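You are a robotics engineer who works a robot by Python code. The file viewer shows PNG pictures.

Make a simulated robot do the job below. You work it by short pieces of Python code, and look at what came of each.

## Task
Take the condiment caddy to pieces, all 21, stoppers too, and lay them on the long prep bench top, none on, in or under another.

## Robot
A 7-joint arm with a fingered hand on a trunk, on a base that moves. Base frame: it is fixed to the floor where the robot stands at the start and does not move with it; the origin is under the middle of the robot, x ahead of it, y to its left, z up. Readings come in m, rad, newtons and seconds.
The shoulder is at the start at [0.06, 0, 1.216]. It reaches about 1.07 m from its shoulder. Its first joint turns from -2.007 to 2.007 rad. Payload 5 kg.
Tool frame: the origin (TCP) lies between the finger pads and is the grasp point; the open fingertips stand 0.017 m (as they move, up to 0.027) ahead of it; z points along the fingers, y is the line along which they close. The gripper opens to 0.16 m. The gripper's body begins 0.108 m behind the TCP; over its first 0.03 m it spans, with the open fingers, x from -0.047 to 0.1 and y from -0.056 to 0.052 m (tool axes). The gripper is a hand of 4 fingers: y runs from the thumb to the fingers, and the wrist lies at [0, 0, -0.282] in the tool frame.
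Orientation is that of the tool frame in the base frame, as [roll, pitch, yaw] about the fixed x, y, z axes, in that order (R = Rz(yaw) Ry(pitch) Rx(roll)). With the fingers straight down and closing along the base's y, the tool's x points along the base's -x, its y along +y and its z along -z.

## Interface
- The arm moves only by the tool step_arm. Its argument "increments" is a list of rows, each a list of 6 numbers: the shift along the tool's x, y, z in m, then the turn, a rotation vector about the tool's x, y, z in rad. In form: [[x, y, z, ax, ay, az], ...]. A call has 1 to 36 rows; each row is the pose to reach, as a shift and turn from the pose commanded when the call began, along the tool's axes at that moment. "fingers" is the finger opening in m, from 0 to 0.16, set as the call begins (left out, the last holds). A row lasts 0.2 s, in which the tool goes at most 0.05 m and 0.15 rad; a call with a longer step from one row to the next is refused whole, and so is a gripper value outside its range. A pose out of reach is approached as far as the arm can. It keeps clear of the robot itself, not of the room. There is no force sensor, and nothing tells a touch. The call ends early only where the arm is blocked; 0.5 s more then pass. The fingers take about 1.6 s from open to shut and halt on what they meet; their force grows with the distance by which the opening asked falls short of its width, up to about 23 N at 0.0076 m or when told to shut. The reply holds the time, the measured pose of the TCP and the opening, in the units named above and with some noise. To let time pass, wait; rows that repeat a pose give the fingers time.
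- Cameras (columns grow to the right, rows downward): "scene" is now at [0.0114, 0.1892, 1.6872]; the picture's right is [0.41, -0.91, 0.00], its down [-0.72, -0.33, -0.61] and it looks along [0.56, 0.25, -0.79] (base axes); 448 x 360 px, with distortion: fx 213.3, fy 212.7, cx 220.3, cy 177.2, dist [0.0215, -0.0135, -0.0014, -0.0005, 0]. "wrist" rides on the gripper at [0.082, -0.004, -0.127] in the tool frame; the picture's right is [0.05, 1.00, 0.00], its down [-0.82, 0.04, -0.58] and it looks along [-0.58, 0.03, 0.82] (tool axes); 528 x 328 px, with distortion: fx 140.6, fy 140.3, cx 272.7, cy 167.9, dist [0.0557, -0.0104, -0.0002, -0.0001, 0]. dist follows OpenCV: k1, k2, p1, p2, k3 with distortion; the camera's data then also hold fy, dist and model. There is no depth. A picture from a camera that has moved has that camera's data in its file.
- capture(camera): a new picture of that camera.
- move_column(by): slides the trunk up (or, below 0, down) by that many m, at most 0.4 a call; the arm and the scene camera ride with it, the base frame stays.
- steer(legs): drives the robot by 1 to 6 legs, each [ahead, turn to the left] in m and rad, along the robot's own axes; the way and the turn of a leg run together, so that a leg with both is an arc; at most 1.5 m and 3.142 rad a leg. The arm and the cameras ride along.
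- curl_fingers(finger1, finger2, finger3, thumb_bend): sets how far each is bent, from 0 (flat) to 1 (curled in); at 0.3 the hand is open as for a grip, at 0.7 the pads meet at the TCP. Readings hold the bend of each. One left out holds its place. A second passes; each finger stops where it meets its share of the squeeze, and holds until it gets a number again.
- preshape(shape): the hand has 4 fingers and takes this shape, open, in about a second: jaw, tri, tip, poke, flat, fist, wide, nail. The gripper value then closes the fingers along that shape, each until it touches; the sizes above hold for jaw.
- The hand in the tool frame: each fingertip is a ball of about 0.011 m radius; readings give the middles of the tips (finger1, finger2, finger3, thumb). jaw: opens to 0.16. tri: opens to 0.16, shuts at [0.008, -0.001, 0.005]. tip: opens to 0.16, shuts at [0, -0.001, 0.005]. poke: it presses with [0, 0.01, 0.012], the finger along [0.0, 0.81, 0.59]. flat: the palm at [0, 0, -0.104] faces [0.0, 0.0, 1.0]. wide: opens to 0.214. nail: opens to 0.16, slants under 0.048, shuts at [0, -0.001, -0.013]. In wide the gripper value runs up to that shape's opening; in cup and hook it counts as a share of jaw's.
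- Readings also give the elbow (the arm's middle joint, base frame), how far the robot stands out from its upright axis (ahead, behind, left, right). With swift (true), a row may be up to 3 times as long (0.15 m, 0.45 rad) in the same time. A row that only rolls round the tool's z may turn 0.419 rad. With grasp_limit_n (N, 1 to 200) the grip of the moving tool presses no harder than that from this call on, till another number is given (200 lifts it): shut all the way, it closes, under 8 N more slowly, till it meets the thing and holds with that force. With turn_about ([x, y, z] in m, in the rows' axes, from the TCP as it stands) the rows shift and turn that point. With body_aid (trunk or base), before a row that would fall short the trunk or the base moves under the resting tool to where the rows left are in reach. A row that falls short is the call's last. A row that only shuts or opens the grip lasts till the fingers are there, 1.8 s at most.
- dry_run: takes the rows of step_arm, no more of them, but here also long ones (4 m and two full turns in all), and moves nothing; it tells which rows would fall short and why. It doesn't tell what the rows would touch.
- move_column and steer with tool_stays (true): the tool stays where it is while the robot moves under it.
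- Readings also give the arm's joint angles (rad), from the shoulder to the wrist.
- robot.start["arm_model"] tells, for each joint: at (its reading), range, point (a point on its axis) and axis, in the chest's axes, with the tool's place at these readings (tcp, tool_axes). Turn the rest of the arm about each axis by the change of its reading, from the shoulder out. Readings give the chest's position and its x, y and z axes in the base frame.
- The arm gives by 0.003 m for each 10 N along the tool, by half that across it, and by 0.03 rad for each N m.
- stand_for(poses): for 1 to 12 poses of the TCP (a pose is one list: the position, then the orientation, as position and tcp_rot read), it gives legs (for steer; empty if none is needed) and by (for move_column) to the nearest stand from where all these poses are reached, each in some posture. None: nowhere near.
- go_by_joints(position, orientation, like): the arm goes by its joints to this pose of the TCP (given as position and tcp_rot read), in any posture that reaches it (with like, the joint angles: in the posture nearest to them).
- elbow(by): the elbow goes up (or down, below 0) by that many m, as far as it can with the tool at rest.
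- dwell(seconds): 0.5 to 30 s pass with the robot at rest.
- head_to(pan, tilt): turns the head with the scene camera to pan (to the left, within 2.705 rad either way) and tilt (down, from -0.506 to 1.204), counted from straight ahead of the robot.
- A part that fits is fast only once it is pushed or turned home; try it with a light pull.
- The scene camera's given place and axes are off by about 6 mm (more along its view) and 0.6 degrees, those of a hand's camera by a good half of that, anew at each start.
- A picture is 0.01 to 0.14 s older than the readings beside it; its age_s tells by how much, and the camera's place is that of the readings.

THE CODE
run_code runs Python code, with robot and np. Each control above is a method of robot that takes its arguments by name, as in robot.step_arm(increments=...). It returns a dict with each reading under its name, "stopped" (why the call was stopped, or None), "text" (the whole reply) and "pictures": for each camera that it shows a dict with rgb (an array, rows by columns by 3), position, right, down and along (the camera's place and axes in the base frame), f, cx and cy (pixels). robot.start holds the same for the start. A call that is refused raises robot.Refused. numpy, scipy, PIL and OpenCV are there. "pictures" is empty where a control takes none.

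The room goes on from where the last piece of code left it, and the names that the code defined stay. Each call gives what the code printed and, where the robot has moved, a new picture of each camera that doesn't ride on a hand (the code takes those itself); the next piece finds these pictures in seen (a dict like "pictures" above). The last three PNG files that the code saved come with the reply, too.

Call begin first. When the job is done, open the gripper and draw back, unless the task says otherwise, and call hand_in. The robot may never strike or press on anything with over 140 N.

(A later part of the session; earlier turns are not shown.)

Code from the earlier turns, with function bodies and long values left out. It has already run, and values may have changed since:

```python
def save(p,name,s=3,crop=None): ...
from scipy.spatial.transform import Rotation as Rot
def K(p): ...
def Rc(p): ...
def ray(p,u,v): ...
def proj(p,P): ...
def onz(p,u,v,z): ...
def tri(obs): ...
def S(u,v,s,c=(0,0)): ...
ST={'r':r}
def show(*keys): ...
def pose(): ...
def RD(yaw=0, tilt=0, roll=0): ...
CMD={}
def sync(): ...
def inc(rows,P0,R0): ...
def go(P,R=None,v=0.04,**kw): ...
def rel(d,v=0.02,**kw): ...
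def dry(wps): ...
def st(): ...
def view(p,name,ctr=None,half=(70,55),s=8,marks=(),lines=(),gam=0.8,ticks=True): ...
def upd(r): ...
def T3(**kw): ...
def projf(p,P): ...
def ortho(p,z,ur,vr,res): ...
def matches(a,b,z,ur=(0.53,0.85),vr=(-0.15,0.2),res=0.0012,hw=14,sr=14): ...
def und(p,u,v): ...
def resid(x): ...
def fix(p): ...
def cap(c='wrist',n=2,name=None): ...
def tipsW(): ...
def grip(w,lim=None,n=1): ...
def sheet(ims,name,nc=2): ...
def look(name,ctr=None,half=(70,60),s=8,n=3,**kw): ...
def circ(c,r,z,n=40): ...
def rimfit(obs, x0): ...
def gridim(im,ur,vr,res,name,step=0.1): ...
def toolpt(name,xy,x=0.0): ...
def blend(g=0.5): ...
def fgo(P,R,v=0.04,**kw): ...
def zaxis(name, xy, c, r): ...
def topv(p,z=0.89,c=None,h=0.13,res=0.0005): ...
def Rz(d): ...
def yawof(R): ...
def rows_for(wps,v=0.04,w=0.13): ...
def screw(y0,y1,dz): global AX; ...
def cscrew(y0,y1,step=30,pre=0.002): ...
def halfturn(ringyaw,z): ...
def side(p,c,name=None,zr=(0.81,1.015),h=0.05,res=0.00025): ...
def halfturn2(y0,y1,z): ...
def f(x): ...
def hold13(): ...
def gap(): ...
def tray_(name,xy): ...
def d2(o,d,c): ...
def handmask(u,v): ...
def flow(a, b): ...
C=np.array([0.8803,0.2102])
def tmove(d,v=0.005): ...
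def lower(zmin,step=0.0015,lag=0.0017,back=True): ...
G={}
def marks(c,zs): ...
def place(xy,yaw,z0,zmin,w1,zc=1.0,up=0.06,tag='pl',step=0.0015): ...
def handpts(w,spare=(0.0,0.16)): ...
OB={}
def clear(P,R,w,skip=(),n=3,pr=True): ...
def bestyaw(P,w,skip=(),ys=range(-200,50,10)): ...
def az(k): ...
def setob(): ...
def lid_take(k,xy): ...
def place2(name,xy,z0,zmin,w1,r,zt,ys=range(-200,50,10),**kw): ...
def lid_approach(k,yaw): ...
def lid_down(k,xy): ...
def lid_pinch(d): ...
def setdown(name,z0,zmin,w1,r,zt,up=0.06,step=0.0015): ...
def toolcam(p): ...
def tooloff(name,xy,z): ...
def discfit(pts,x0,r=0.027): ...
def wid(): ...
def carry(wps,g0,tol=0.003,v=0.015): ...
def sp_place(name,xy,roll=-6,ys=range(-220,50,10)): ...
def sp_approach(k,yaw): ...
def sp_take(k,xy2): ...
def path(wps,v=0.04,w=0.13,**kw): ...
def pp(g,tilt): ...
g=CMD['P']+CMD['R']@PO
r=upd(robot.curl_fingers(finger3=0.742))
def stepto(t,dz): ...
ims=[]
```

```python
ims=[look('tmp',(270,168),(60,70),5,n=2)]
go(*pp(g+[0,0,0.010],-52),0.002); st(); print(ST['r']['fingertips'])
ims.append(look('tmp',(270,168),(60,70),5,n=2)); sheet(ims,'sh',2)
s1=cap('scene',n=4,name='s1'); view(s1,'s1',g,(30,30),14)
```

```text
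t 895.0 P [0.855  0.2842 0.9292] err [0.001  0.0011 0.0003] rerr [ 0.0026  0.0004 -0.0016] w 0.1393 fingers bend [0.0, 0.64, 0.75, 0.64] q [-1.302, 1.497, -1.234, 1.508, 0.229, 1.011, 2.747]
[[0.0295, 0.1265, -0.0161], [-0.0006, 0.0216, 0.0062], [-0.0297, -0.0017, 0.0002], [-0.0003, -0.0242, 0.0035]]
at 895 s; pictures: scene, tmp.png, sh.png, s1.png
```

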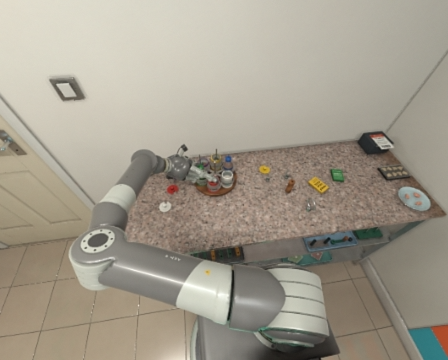

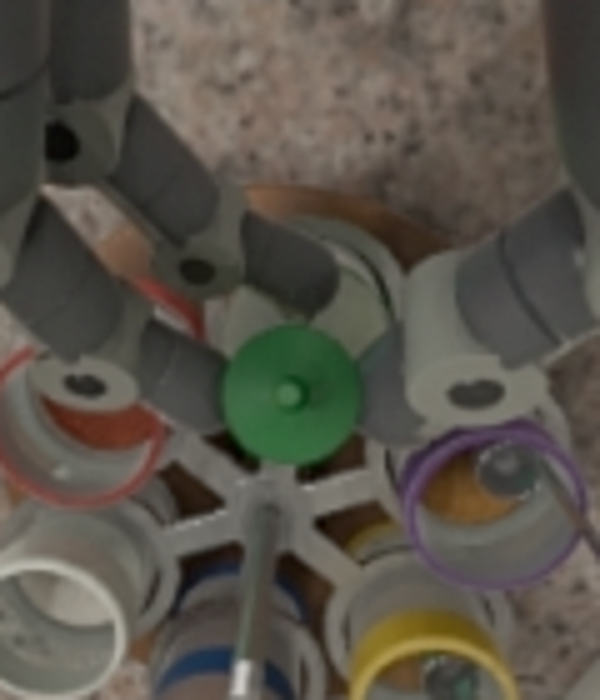

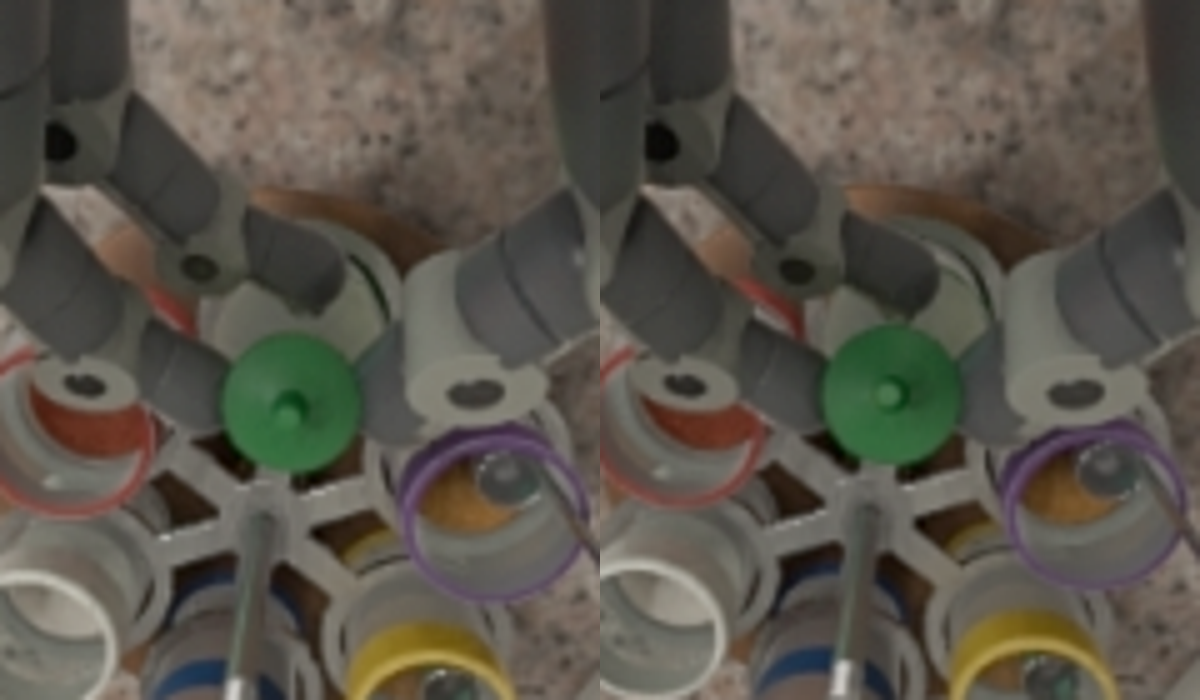

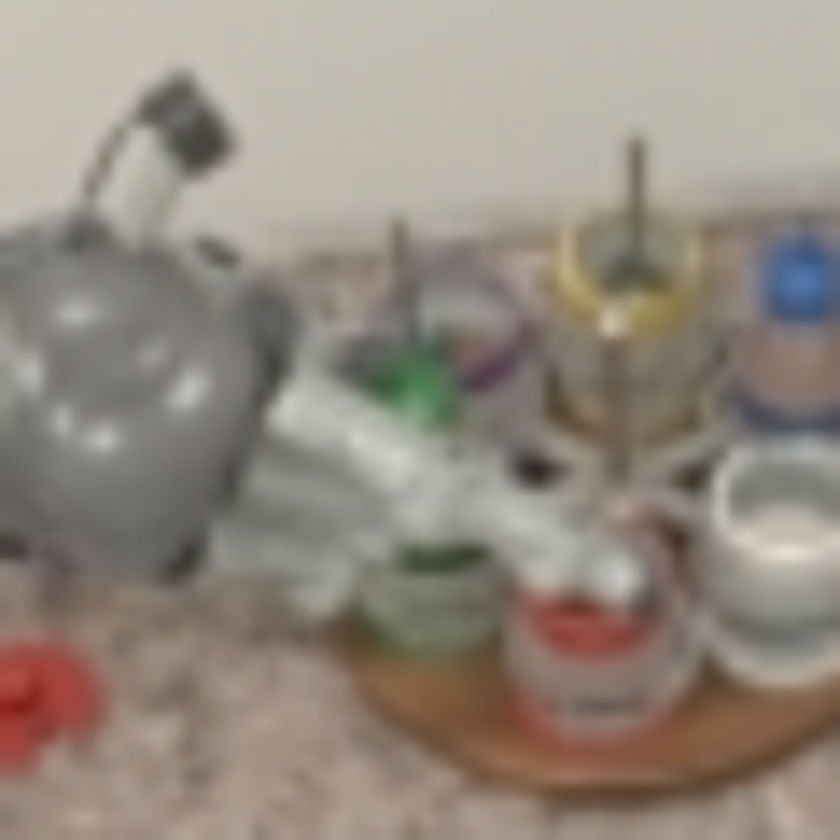

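```python
go(*pp(g+[0,0,0.022],-52),0.002); st()
ims=[look('tmp',(270,168),(60,70),5,n=2)]
go(*pp(g+[0,0,0.034],-48),0.003); st()
ims.append(look('tmp',(270,168),(60,70),5,n=2)); sheet(ims,'sh',2)
```

```text
t 896.9 P [0.8541 0.2829 0.9415] err [ 0.0001 -0.0002  0.0006] rerr [ 0.0026  0.0004 -0.0016] w 0.1393 fingers bend [0.0, 0.64, 0.75, 0.64] q [-1.304, 1.48, -1.244, 1.513, 0.218, 1.021, 2.733]
t 898.8 P [0.8548 0.2838 0.9531] err [ 0.0007  0.0009 -0.0001] rerr [-0.0029  0.0012  0.0003] w 0.1393 fingers bend [0.0, 0.64, 0.75, 0.64] q [-1.281, 1.408, -1.23, 1.529, 0.23, 1.021, 2.676]
at 899 s; pictures: scene, tmp.png, sh.png
```

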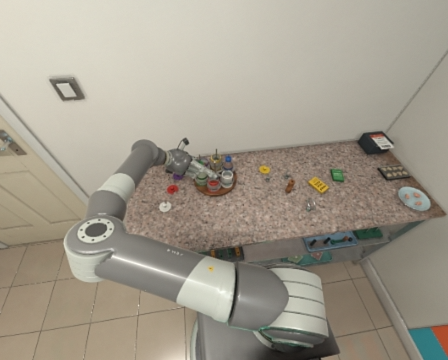

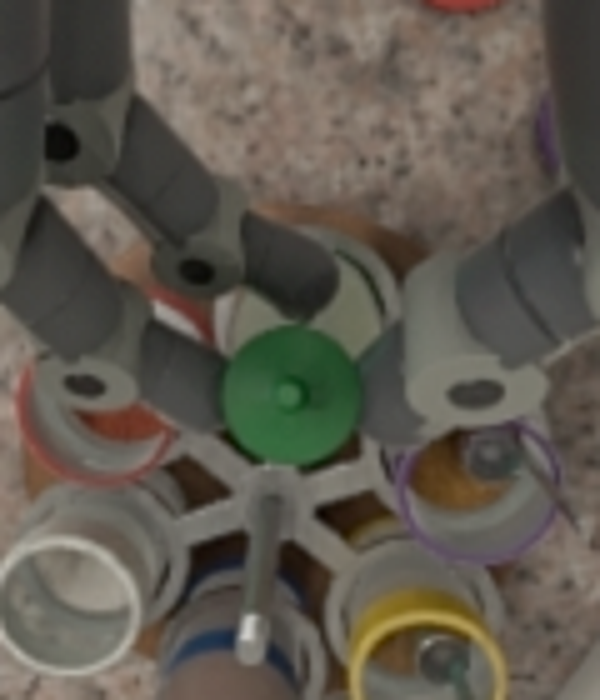

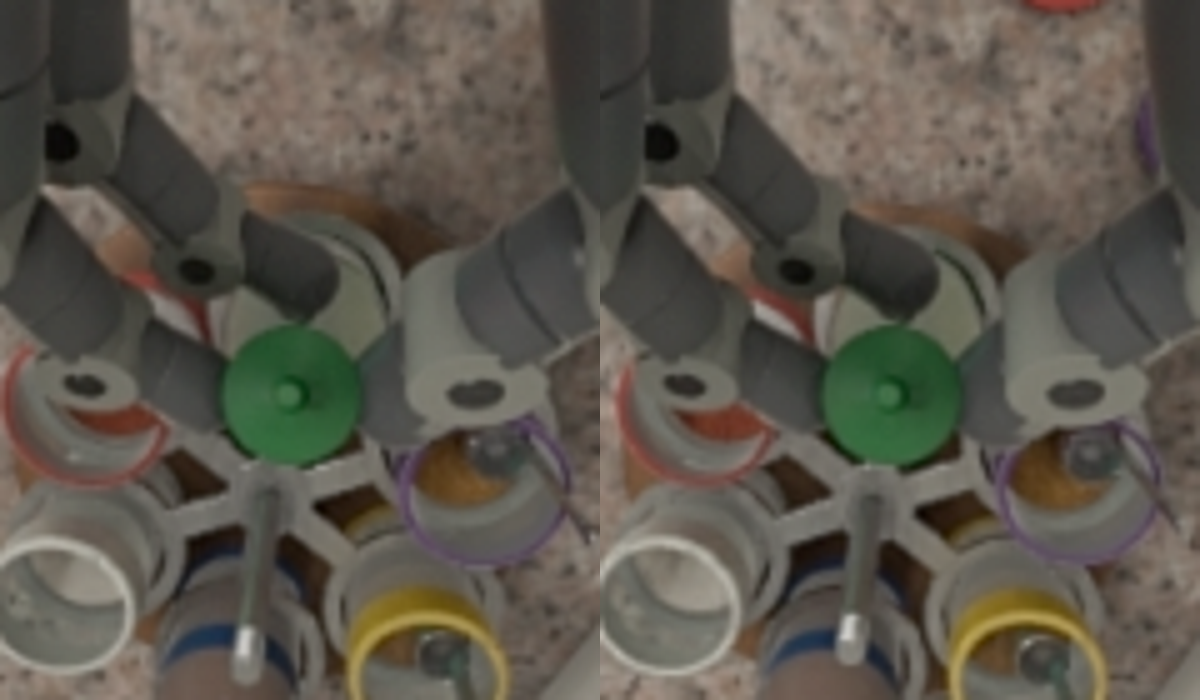

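```python
go(*pp(g+[0,0,0.09],-32),0.01,w=0.06); st()
for b in (0.4,0.0,0.0): upd(robot.curl_fingers(finger3=b))
print(ST['r']['bend'],gap())
OB.pop('greencap');OB.pop('greennoz');OB['greenneck']=(g[:2],0.012,0.922);OB['green']=(g[:2],0.026,0.885)
look('g1',(270,150),(70,70),6)
xy=[0.735,0.375]
for y in range(-240,50,20): print(y,end=' '); clear([*xy,0.82],RD(y,-32,-3),0.045,n=2)
```

```text
t 900.9 P [0.8558 0.283  1.0098] err [ 0.0012  0.001  -0.0003] rerr [ 0.0008 -0.0005  0.0029] w 0.1393 fingers bend [0.0, 0.64, 0.75, 0.64] q [-1.169, 1.127, -1.178, 1.55, 0.251, 1.091, 2.44]
[0.0, 0.64, 0.12, 0.64] 0.0238
-240 clear [(0.0199, 'whitelid', 4), (0.0288, 'redlid', 4)]
-220 clear [(0.0073, 'whitelid', 4), (0.0424, 'redlid', 4)]
-200 clear [(0.0025, 'whitelid', 4), (0.0526, 'tray', 1)]
-180 clear [(0.0071, 'whitelid', 4), (0.0203, 'rack', 1)]
-160 clear [(-0.0108, 'rack', 1), (0.003, 'red', 1)]
-140 clear [(-0.0115, 'rack', 3), (-0.0096, 'tray', 3)]
-120 clear [(-0.0255, 'rack', 3), (-0.0125, 'tray', 3)]
-100 clear [(-0.0095, 'tray', 3), (-0.0071, 'rack', 3)]
-80 clear [(0.0015, 'redlid', 1), (0.0118, 'rack', 3)]
-60 clear [(-0.0123, 'redlid', 3), (0.0229, 'green', 3)]
-40 clear [(-0.0233, 'redlid', 3), (0.0099, 'whitelid', 1)]
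-20 clear [(-0.0026, 'redlid', 3), (0.0015, 'whitelid', 1)]
0 clear [(-0.0124, 'whitelid', 3), (0.022, 'redlid', 3)]
20 clear [(-0.0195, 'whitelid', 3), (0.0295, 'rack', 4)]
40 clear [(-0.0047, 'whitelid', 3), (0.0357, 'rack', 4)]
at 905 s; pictures: scene, g1.png
```

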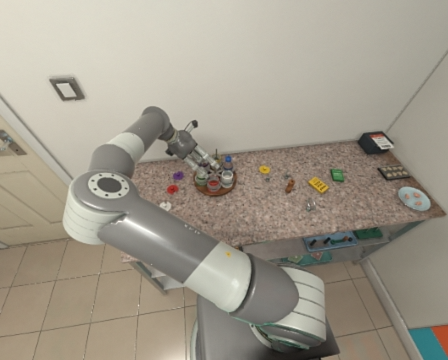

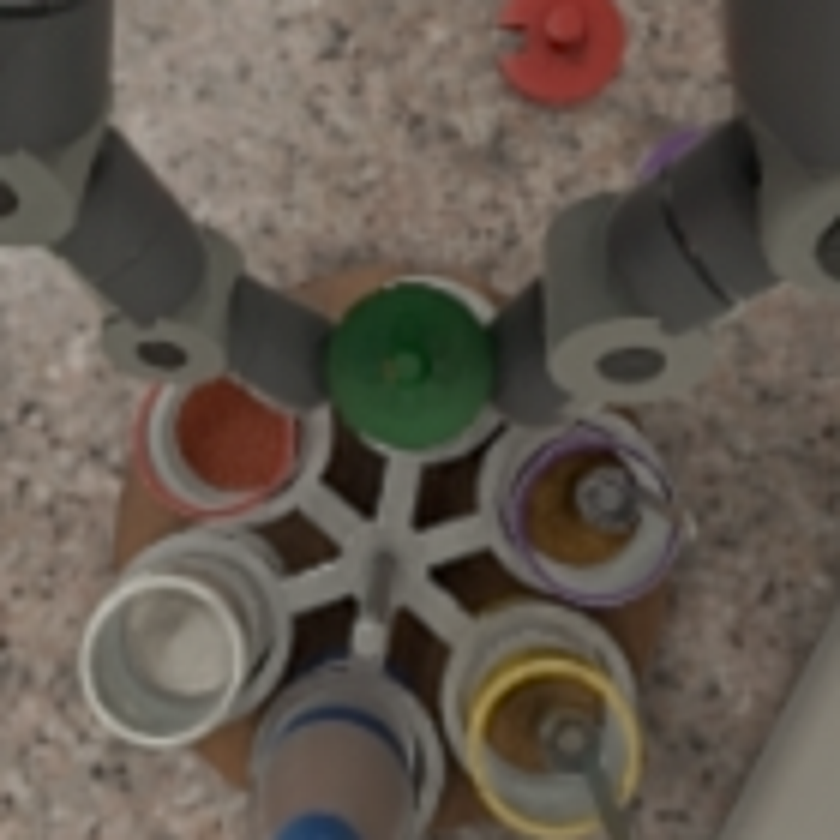

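```python
xy=[0.72,0.355]; R=RD(-232,-32,-3); clear([*xy,0.818],R,0.045); print(dry([([*xy,0.98],R),([*xy,0.82],R)])[:200])
g0=gap()
carry([([*xy,1.0],R),([*xy,0.86],R)],g0,v=0.02); st(); print(ST['r']['elbow'])
look('g1',(270,160),(60,60),5,n=1)
setdown('greenstop',0.836,0.812,0.042,0.014,0.84)
```

```text
clear [(0.0222, 'whitelid', 4), (0.0496, 'redlid', 4), (0.0877, 'tray', 4)]
every row is in reach
fingertips at the last pose, as now bent (base frame): [[0.476, 0.492, 0.856], [0.516, 0.587, 0.817], [0.44, 0.524, 0.818], [0.539, 0.627, 0.816]]
0.0238 0.0238 t 908.7 P [0.7217 0.3548 0.8593] err [ 0.0009 -0.0001 -0.0004] rerr [-0.0053 -0.0025  0.0013] w 0.1393 fingers bend [0.0, 0.64, 0.11, 0.64] q [-1.457, 1.241, -1.009, 1.833, 0.478, 0.78, 2.559]
[0.0913, 0.5894, 1.314]
touch [(0.835, -0.2), (0.8335, 1.3), (0.832, 0.4), (0.8305, 0.8), (0.829, 1.3), (0.8275, 1.2), (0.826, 1.0), (0.8245, 1.5), (0.823, 0.9), (0.8215, 1.1), (0.82, 1.2), (0.8185, 2.3)] contact z 0.8210064266617733
at 928 s; pictures: scene, g1.png, tmp.png, pl.png
```

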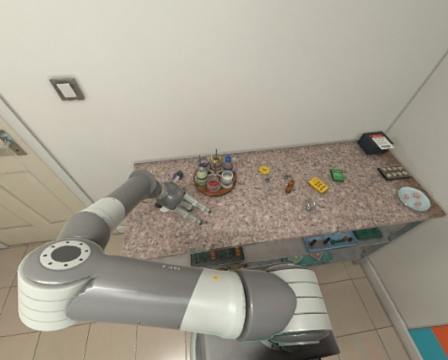

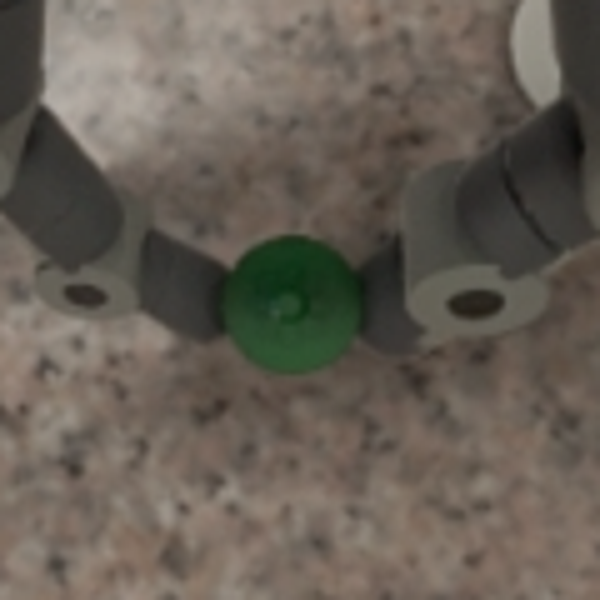

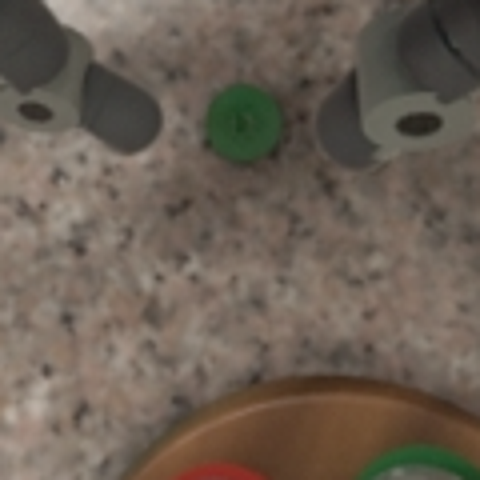

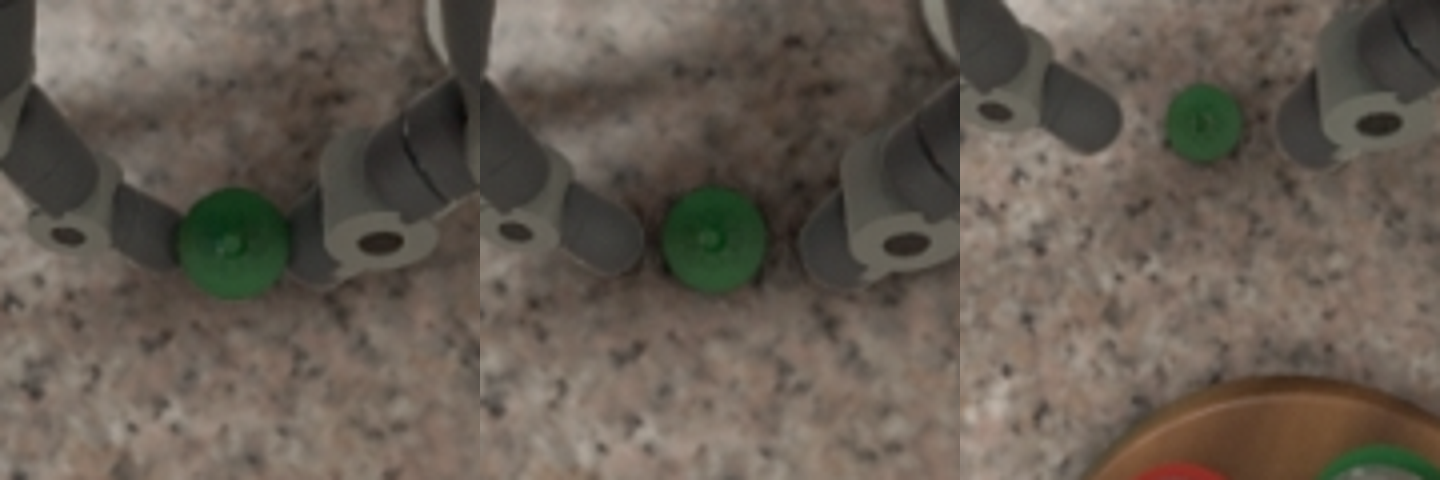

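```python
fgo([0.74,0.33,1.03],RD(-215,-10),0.03); fgo([0.80,0.22,1.04],RD(-120,0)); upd(robot.elbow(by=0.1)); st(); print(ST['r']['elbow'])
YW=-92
g=np.array([*G['blue'][:2],0.9155])
for t in (-20,-50): clear(*pp(g,t),0.046,skip=('blue','bluecap','bluenoz'),n=4)
fgo(*pp(g+[-0.005,0,0.07],-20)); st()
print(dry([pp(g,-20),pp(g,-38),pp(g+[0,0,0.012],-53)])[:200])
look('g1',g,(60,60),7,marks=marks(g,(0.9395,0.923)))
```

```text
t 934.3 P [0.7996 0.2217 1.0379] err [-0.0003  0.001  -0.001 ] rerr [-0.0025  0.0007 -0.0024] w 0.0428 tip bend [0.01, 0.6, 0.02, 0.59] q [-0.302, 0.529, -0.218, 1.703, -0.155, 1.079, 0.267]
[0.3457, 0.3658, 1.5262]
clear [(0.0068, 'wall', 1), (0.0176, 'white', 4), (0.0268, 'yellow', 2), (0.0292, 'yellowsp', 1)]
clear [(0.0074, 'wall', 1), (0.0174, 'white', 4), (0.0266, 'yellow', 2), (0.0389, 'yellowsp', 1)]
t 936.2 P [0.8967 0.1385 0.9922] err [ 0.0006 -0.0004  0.001 ] rerr [ 0.0056  0.002  -0.0027] w 0.0428 tip bend [0.01, 0.6, 0.02, 0.59] q [0.201, 0.833, 0.066, 1.328, 0.003, 1.241, -0.646]
every row is in reach
fingertips at the last pose, as now bent (base frame): [[0.89, 0.526, 0.964], [0.803, 0.492, 0.927], [0.901, 0.493, 0.914], [0.743, 0.467, 0.928]]
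at 937 s; pictures: scene, g1.png
```

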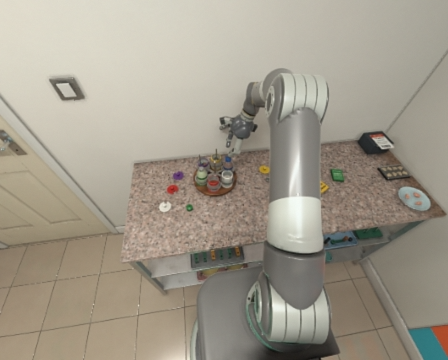

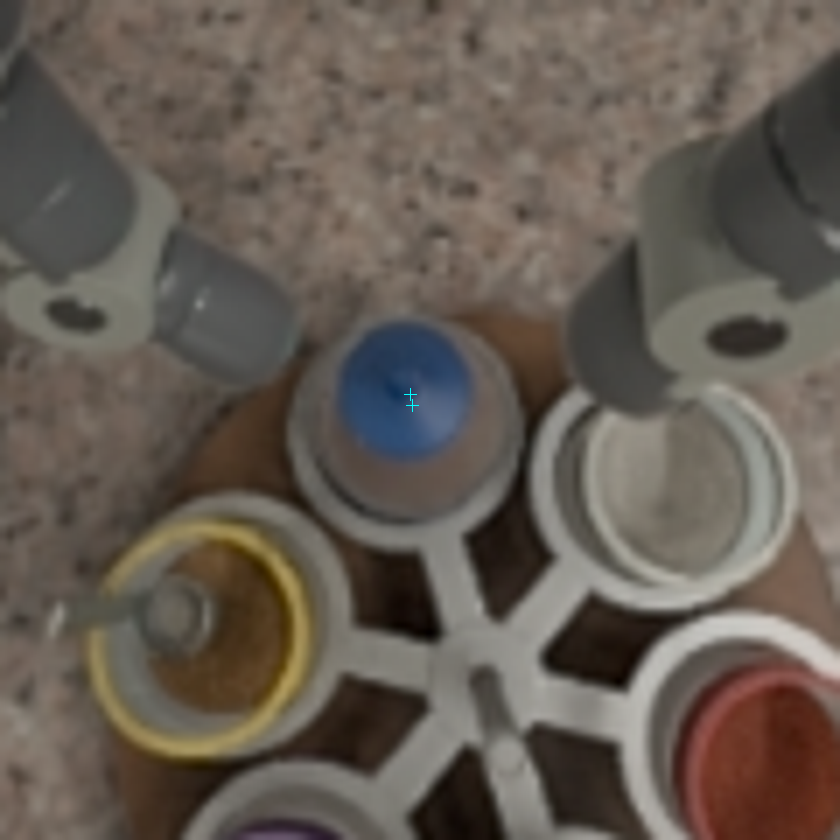

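```python
_,g=tooloff('g1',(405,388),0.923); g[2]=0.9155; print(g)
fgo(*pp(g+[0,0,0.025],-20),0.012); fgo(*pp(g,-20),0.007); st()
look('g2',(270,175),(50,50),8,marks=[g,g+[0,0,0.0075],g+[0,0,0.024]]+tipsW())
```

```text
[0.9011 0.1391 0.9155]
t 939.0 P [0.9022 0.1365 0.9211] err [ 0.0001 -0.0005  0.0005] rerr [-0.0011 -0.0028 -0.0021] w 0.0428 tip bend [0.01, 0.6, 0.02, 0.59] q [0.202, 0.941, 0.073, 1.325, 0.051, 1.108, -0.637]
at 940 s; pictures: scene, g2.png
```

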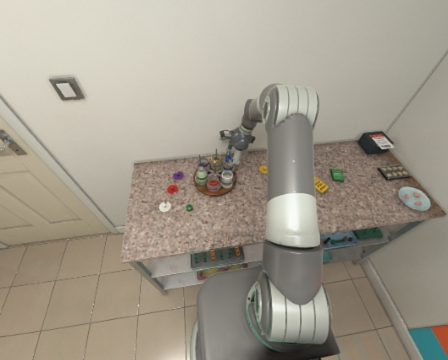

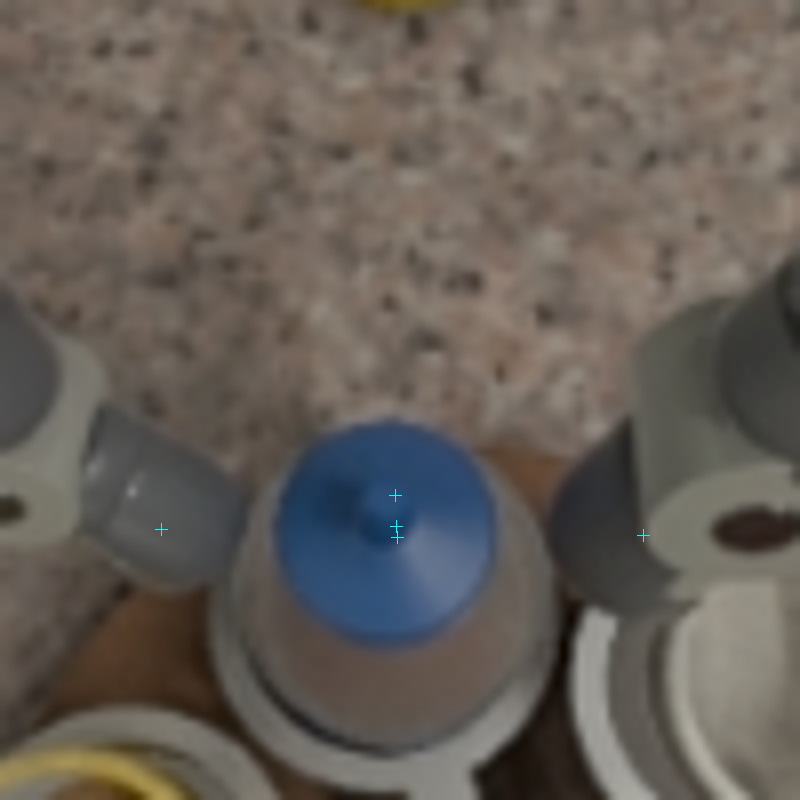

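```python
o,X=tooloff('g2',(386,526),0.923); print(o,X-g); g=np.array([X[0],X[1],0.9155])
go(*pp(g,-20),0.004)
grip(0.0,200); st()
upd(robot.curl_fingers(finger1=0.2,finger3=0.6))
for b in (0.68,0.73,0.742): r=upd(robot.curl_fingers(finger3=b))
print(r['bend'],r['fingertips']); assert abs(r['fingertips'][2][1])<0.005
ims=[look('tmp',(270,168),(40,50),5,n=2)]
for t,dz in ((-36,0),(-40,0.0005),(-44,0.001),(-48,0.002),(-52,0.004)): stepto(t,dz)
sheet(ims,'sh',3)
```

```text
[ 0.0036  0.0003 -0.0012] [0.0013 0.0008 0.0075]
t 941.7 P [0.9015 0.1373 0.9196] err [-0.0017 -0.0009 -0.0006] rerr [-0.0032 -0.0061 -0.0039] w 0.0247 tip bend [0.15, 0.65, 0.15, 0.64] q [0.201, 0.944, 0.073, 1.323, 0.052, 1.105, -0.635]
[0.2, 0.65, 0.74, 0.64] [[0.0291, 0.1031, 0.0012], [0.0, 0.0225, 0.0066], [-0.0298, 0.0023, -0.0003], [-0.0007, -0.024, 0.0033]]
-36 0 err [-0.0007 -0.0015 -0.0002] [-0.0035 -0.0053  0.004 ] [[0.0, 0.0225, 0.0066], [-0.0299, 0.0016, 0.0008], [-0.0002, -0.024, 0.005]] -0.852
-40 0.0005 err [-0.0003 -0.0012 -0.0003] [-0.0041 -0.0061  0.003 ] [[0.0, 0.0225, 0.0066], [-0.0302, 0.0014, -0.0011], [-0.0002, -0.024, 0.005]] -0.901
-44 0.001 err [ 0.0003 -0.0021  0.0021] [-0.0042 -0.0079  0.0006] [[0.0, 0.0225, 0.0066], [-0.0298, -0.0013, -0.0008], [-0.0002, -0.024, 0.005]] -0.948
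-48 0.002 err [-0.0013 -0.0011  0.0011] [-0.0055 -0.0078 -0.0001] [[0.0, 0.0225, 0.0066], [-0.0302, -0.001, -0.0024], [-0.0002, -0.024, 0.005]] -0.993
-52 0.004 err [-0.0006 -0.0017  0.    ] [-0.0076 -0.0096  0.0055] [[0.0, 0.0225, 0.0066], [-0.0302, -0.001, -0.0024], [0.0002, -0.0234, 0.0039]] -1.028
at 954 s; pictures: scene, tmp.png, sh.png
```

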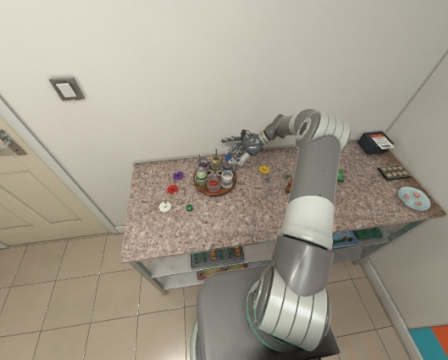

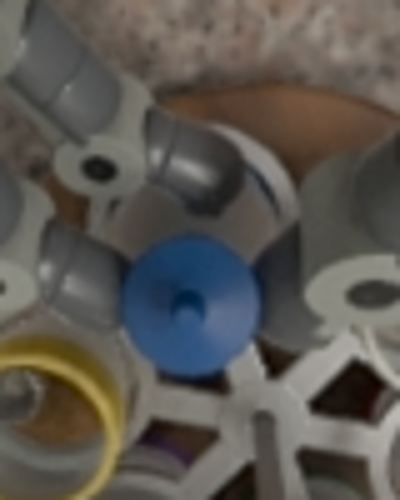

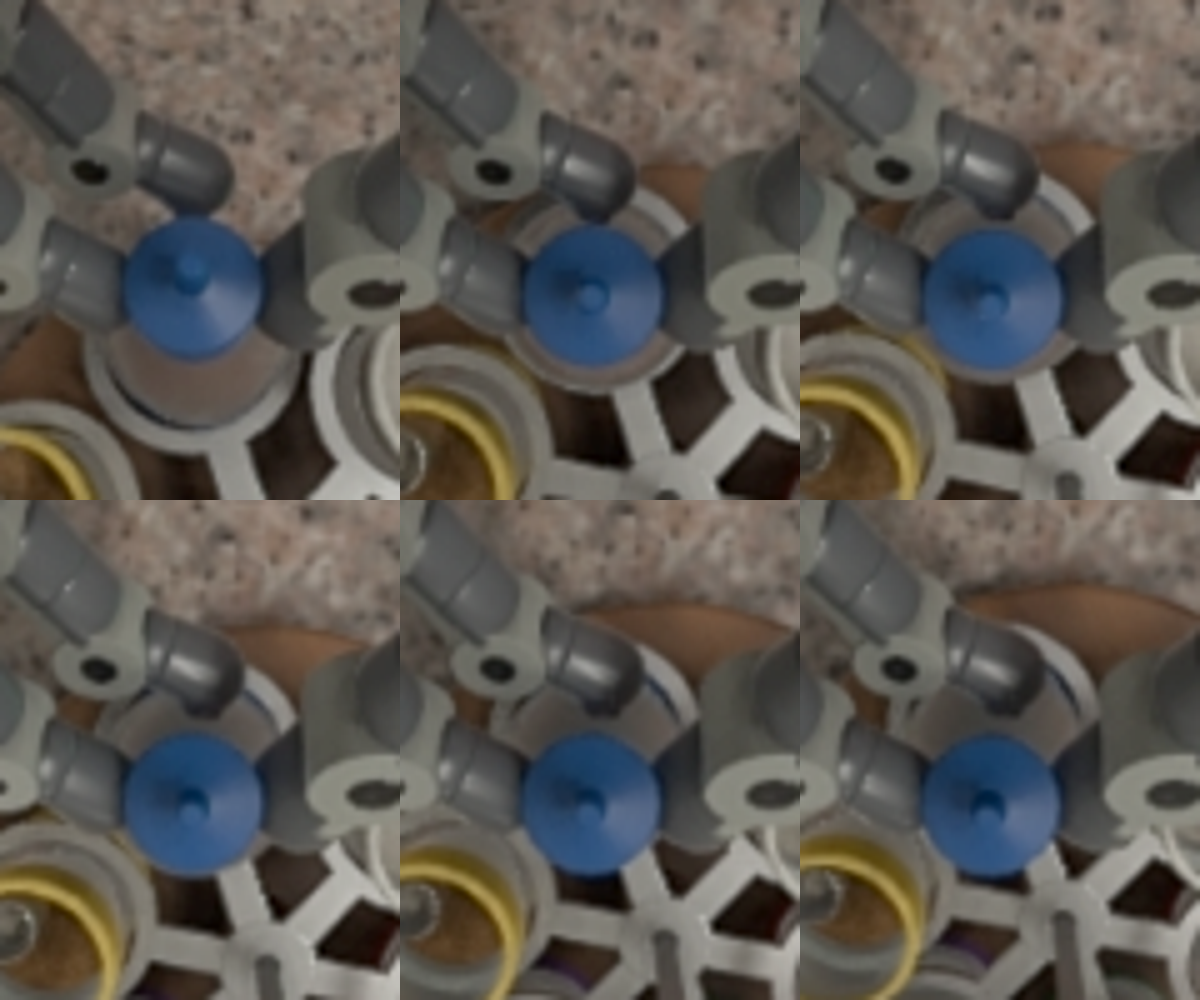

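```python
ims=[look('tmp',(270,168),(60,70),5,n=2)]
for dz in (0.010,0.020):
    go(*pp(g+[0,0,dz],-52),0.002); st(); print(ST['r']['fingertips'][2])
    ims.append(look('tmp',(270,168),(60,70),5,n=2))
sheet(ims,'sh',3)
```

```text
t 955.6 P [0.9027 0.1365 0.9279] err [-0.0004  0.0006 -0.0007] rerr [-0.0048 -0.0076  0.0043] w 0.1145 fingers bend [0.2, 0.64, 0.74, 0.64] q [0.517, 1.176, 0.323, 1.145, 0.176, 1.443, -1.028]
[-0.0298, 0.0022, 0.0011]
t 957.4 P [0.9028 0.1353 0.9392] err [-0.0003 -0.0006  0.0006] rerr [-0.0048 -0.0066  0.0043] w 0.1145 fingers bend [0.2, 0.64, 0.74, 0.64] q [0.518, 1.157, 0.325, 1.154, 0.176, 1.452, -1.023]
[-0.0297, 0.0011, 0.0011]
at 958 s; pictures: scene, tmp.png, sh.png
```

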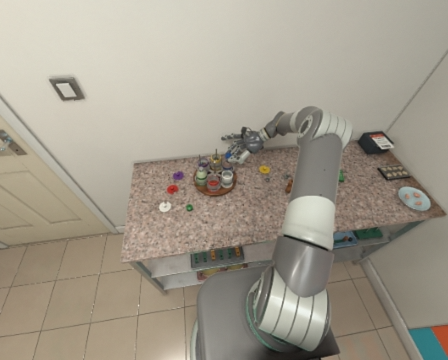

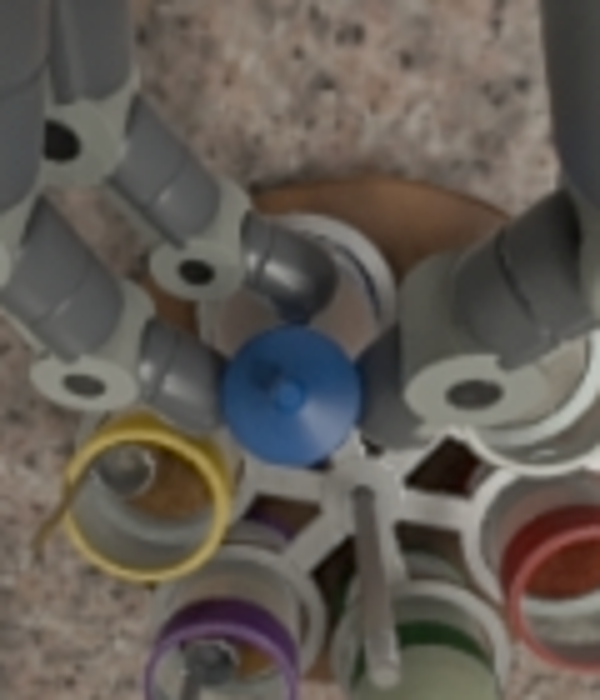

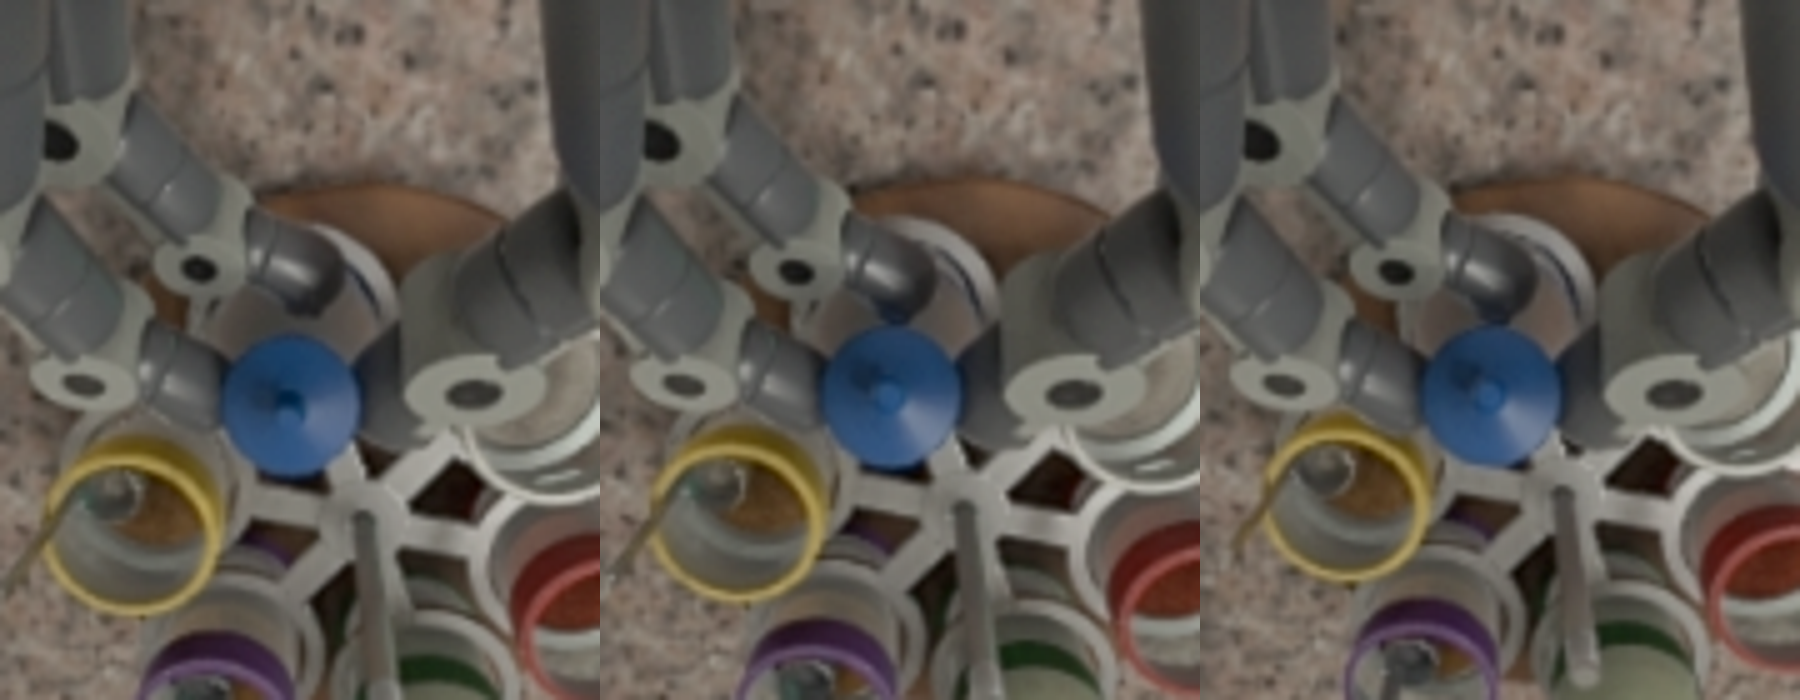

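```python
go(*pp(g+[0,0,0.035],-48),0.004); go(*pp(g+[-0.03,0,0.085],-32),0.01,w=0.06); st()
for b in (0.4,0.0,0.0): upd(robot.curl_fingers(finger3=b))
upd(robot.curl_fingers(finger1=0.0))
print(ST['r']['bend'],gap())
OB.pop('bluecap');OB.pop('bluenoz');OB['blueneck']=(g[:2],0.012,0.922);OB['blue']=(g[:2],0.026,0.885)
look('g1',(270,150),(70,70),6)
xy=[0.73,-0.01]
for y in range(-140,50,20): print(y,end=' '); clear([*xy,0.82],RD(y,-32,-3),0.045,n=2)
```

```text
t 960.9 P [0.8734 0.1374 1.0045] err [ 0.0002  0.0002 -0.0002] rerr [-0.0031  0.0035  0.0025] w 0.1146 fingers bend [0.2, 0.64, 0.74, 0.64] q [0.386, 0.819, 0.209, 1.412, 0.103, 1.272, -0.794]
[0.02, 0.64, 0.01, 0.64] 0.023899999999999998
-140 clear [(-0.0161, 'sp_red', 1), (-0.0066, 'sleeve', 3)]
-120 clear [(-0.0196, 'sp_red', 1), (0.0079, 'sleeve', 3)]
-100 clear [(-0.0282, 'sp_red', 3), (0.0145, 'sleeve', 3)]
-80 clear [(-0.0251, 'sp_red', 3), (0.0186, 'yellowlid', 3)]
-60 clear [(-0.0091, 'sp_red', 3), (0.025, 'sleeve', 5)]
-40 clear [(0.0094, 'sp_red', 3), (0.0258, 'rack', 1)]
-20 clear [(0.0155, 'tray', 3), (0.0214, 'rack', 3)]
0 clear [(0.017, 'sp_red', 4), (0.0268, 'tray', 3)]
20 clear [(0.0053, 'sp_red', 4), (0.0517, 'rack', 3)]
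40 clear [(0.003, 'sp_red', 4), (0.0607, 'white', 5)]
at 966 s; pictures: scene, g1.png
```

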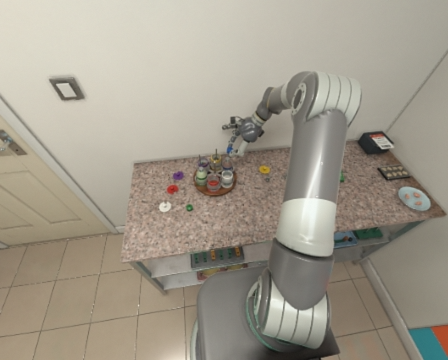

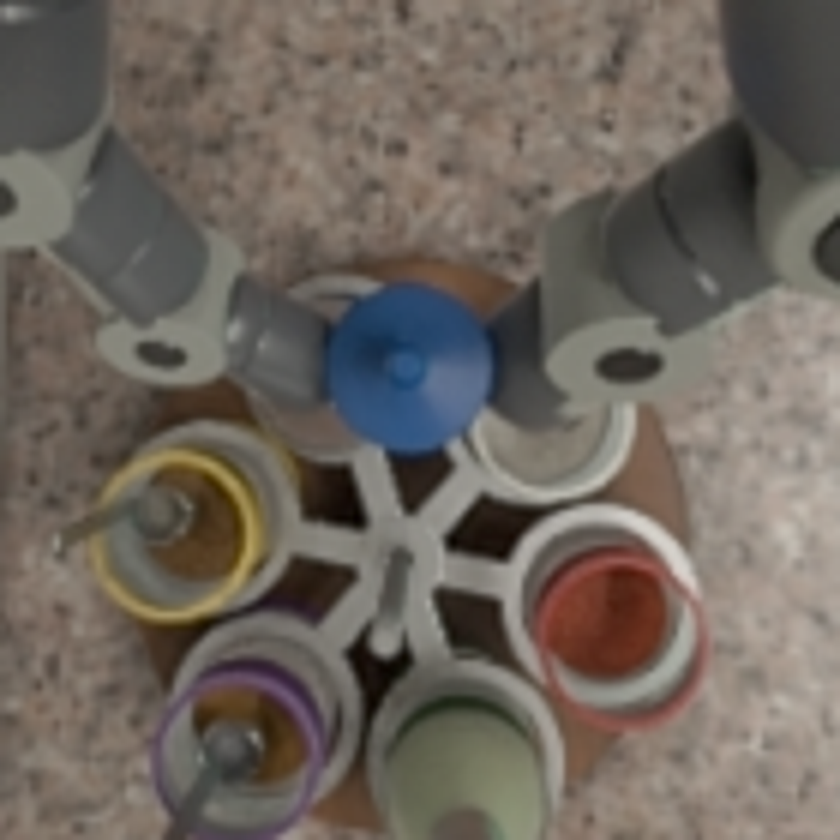

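```python
xy=[0.705,-0.025]; R=RD(-20,-32,-3); assert clear([*xy,0.818],R,0.045)>0.02; print(dry([([*xy,0.98],R),([*xy,0.82],R)])[:60])
g0=gap()
carry([([*xy,1.0],R),([*xy,0.86],R)],g0,v=0.02); st()
setdown('bluestop',0.830,0.812,0.042,0.014,0.84)
```

```text
clear [(0.022, 'sleeve', 4), (0.0245, 'sp_red', 3), (0.0419, 'tray', 3)]
every row is in reach
fingertips at the last pose, as now be
0.0239 0.0239 t 970.5 P [ 0.7046 -0.0221  0.8615] err [-0.0002  0.0014  0.0008] rerr [-0.0029  0.0001  0.0044] w 0.1381 fingers bend [0.01, 0.64, 0.01, 0.64] q [0.546, 1.066, 0.265, 1.384, -0.627, 1.524, -1.885]
touch [(0.8279, -0.5), (0.8264, -0.7), (0.8249, -1.2), (0.8234, -0.8), (0.8219, 0.8)] contact z 0.8238369600795448
at 982 s; pictures: scene, tmp.png, pl.png
```

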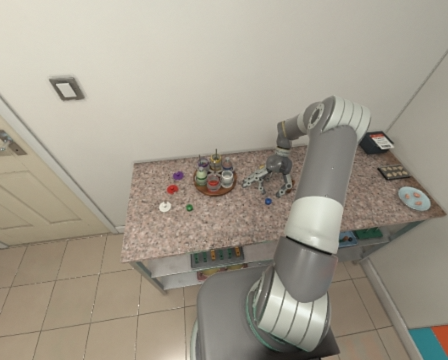

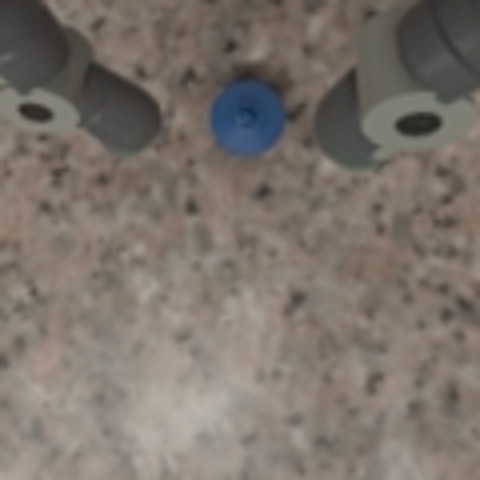

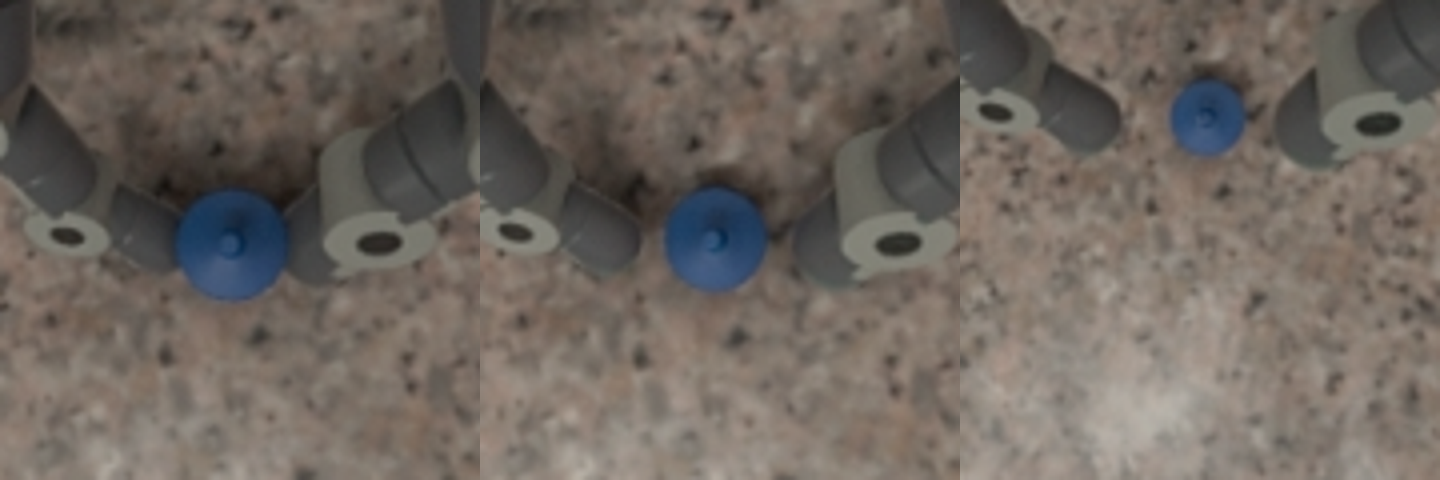

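```python
path([([0.705,-0.025,0.96],None,0.03),([0.78,0.12,1.02],RD(20,8))],fingers=0.13); blend()
fgo([0.83,0.16,1.0],RD(25,8)); look('m1',[C[0],C[1],0.89],(85,70),7)
fgo([0.83,0.27,1.0],RD(-45,8)); look('m2',[C[0],C[1],0.89],(85,70),7)
```

```text
at 990 s; pictures: scene, m1.png, m2.png
```

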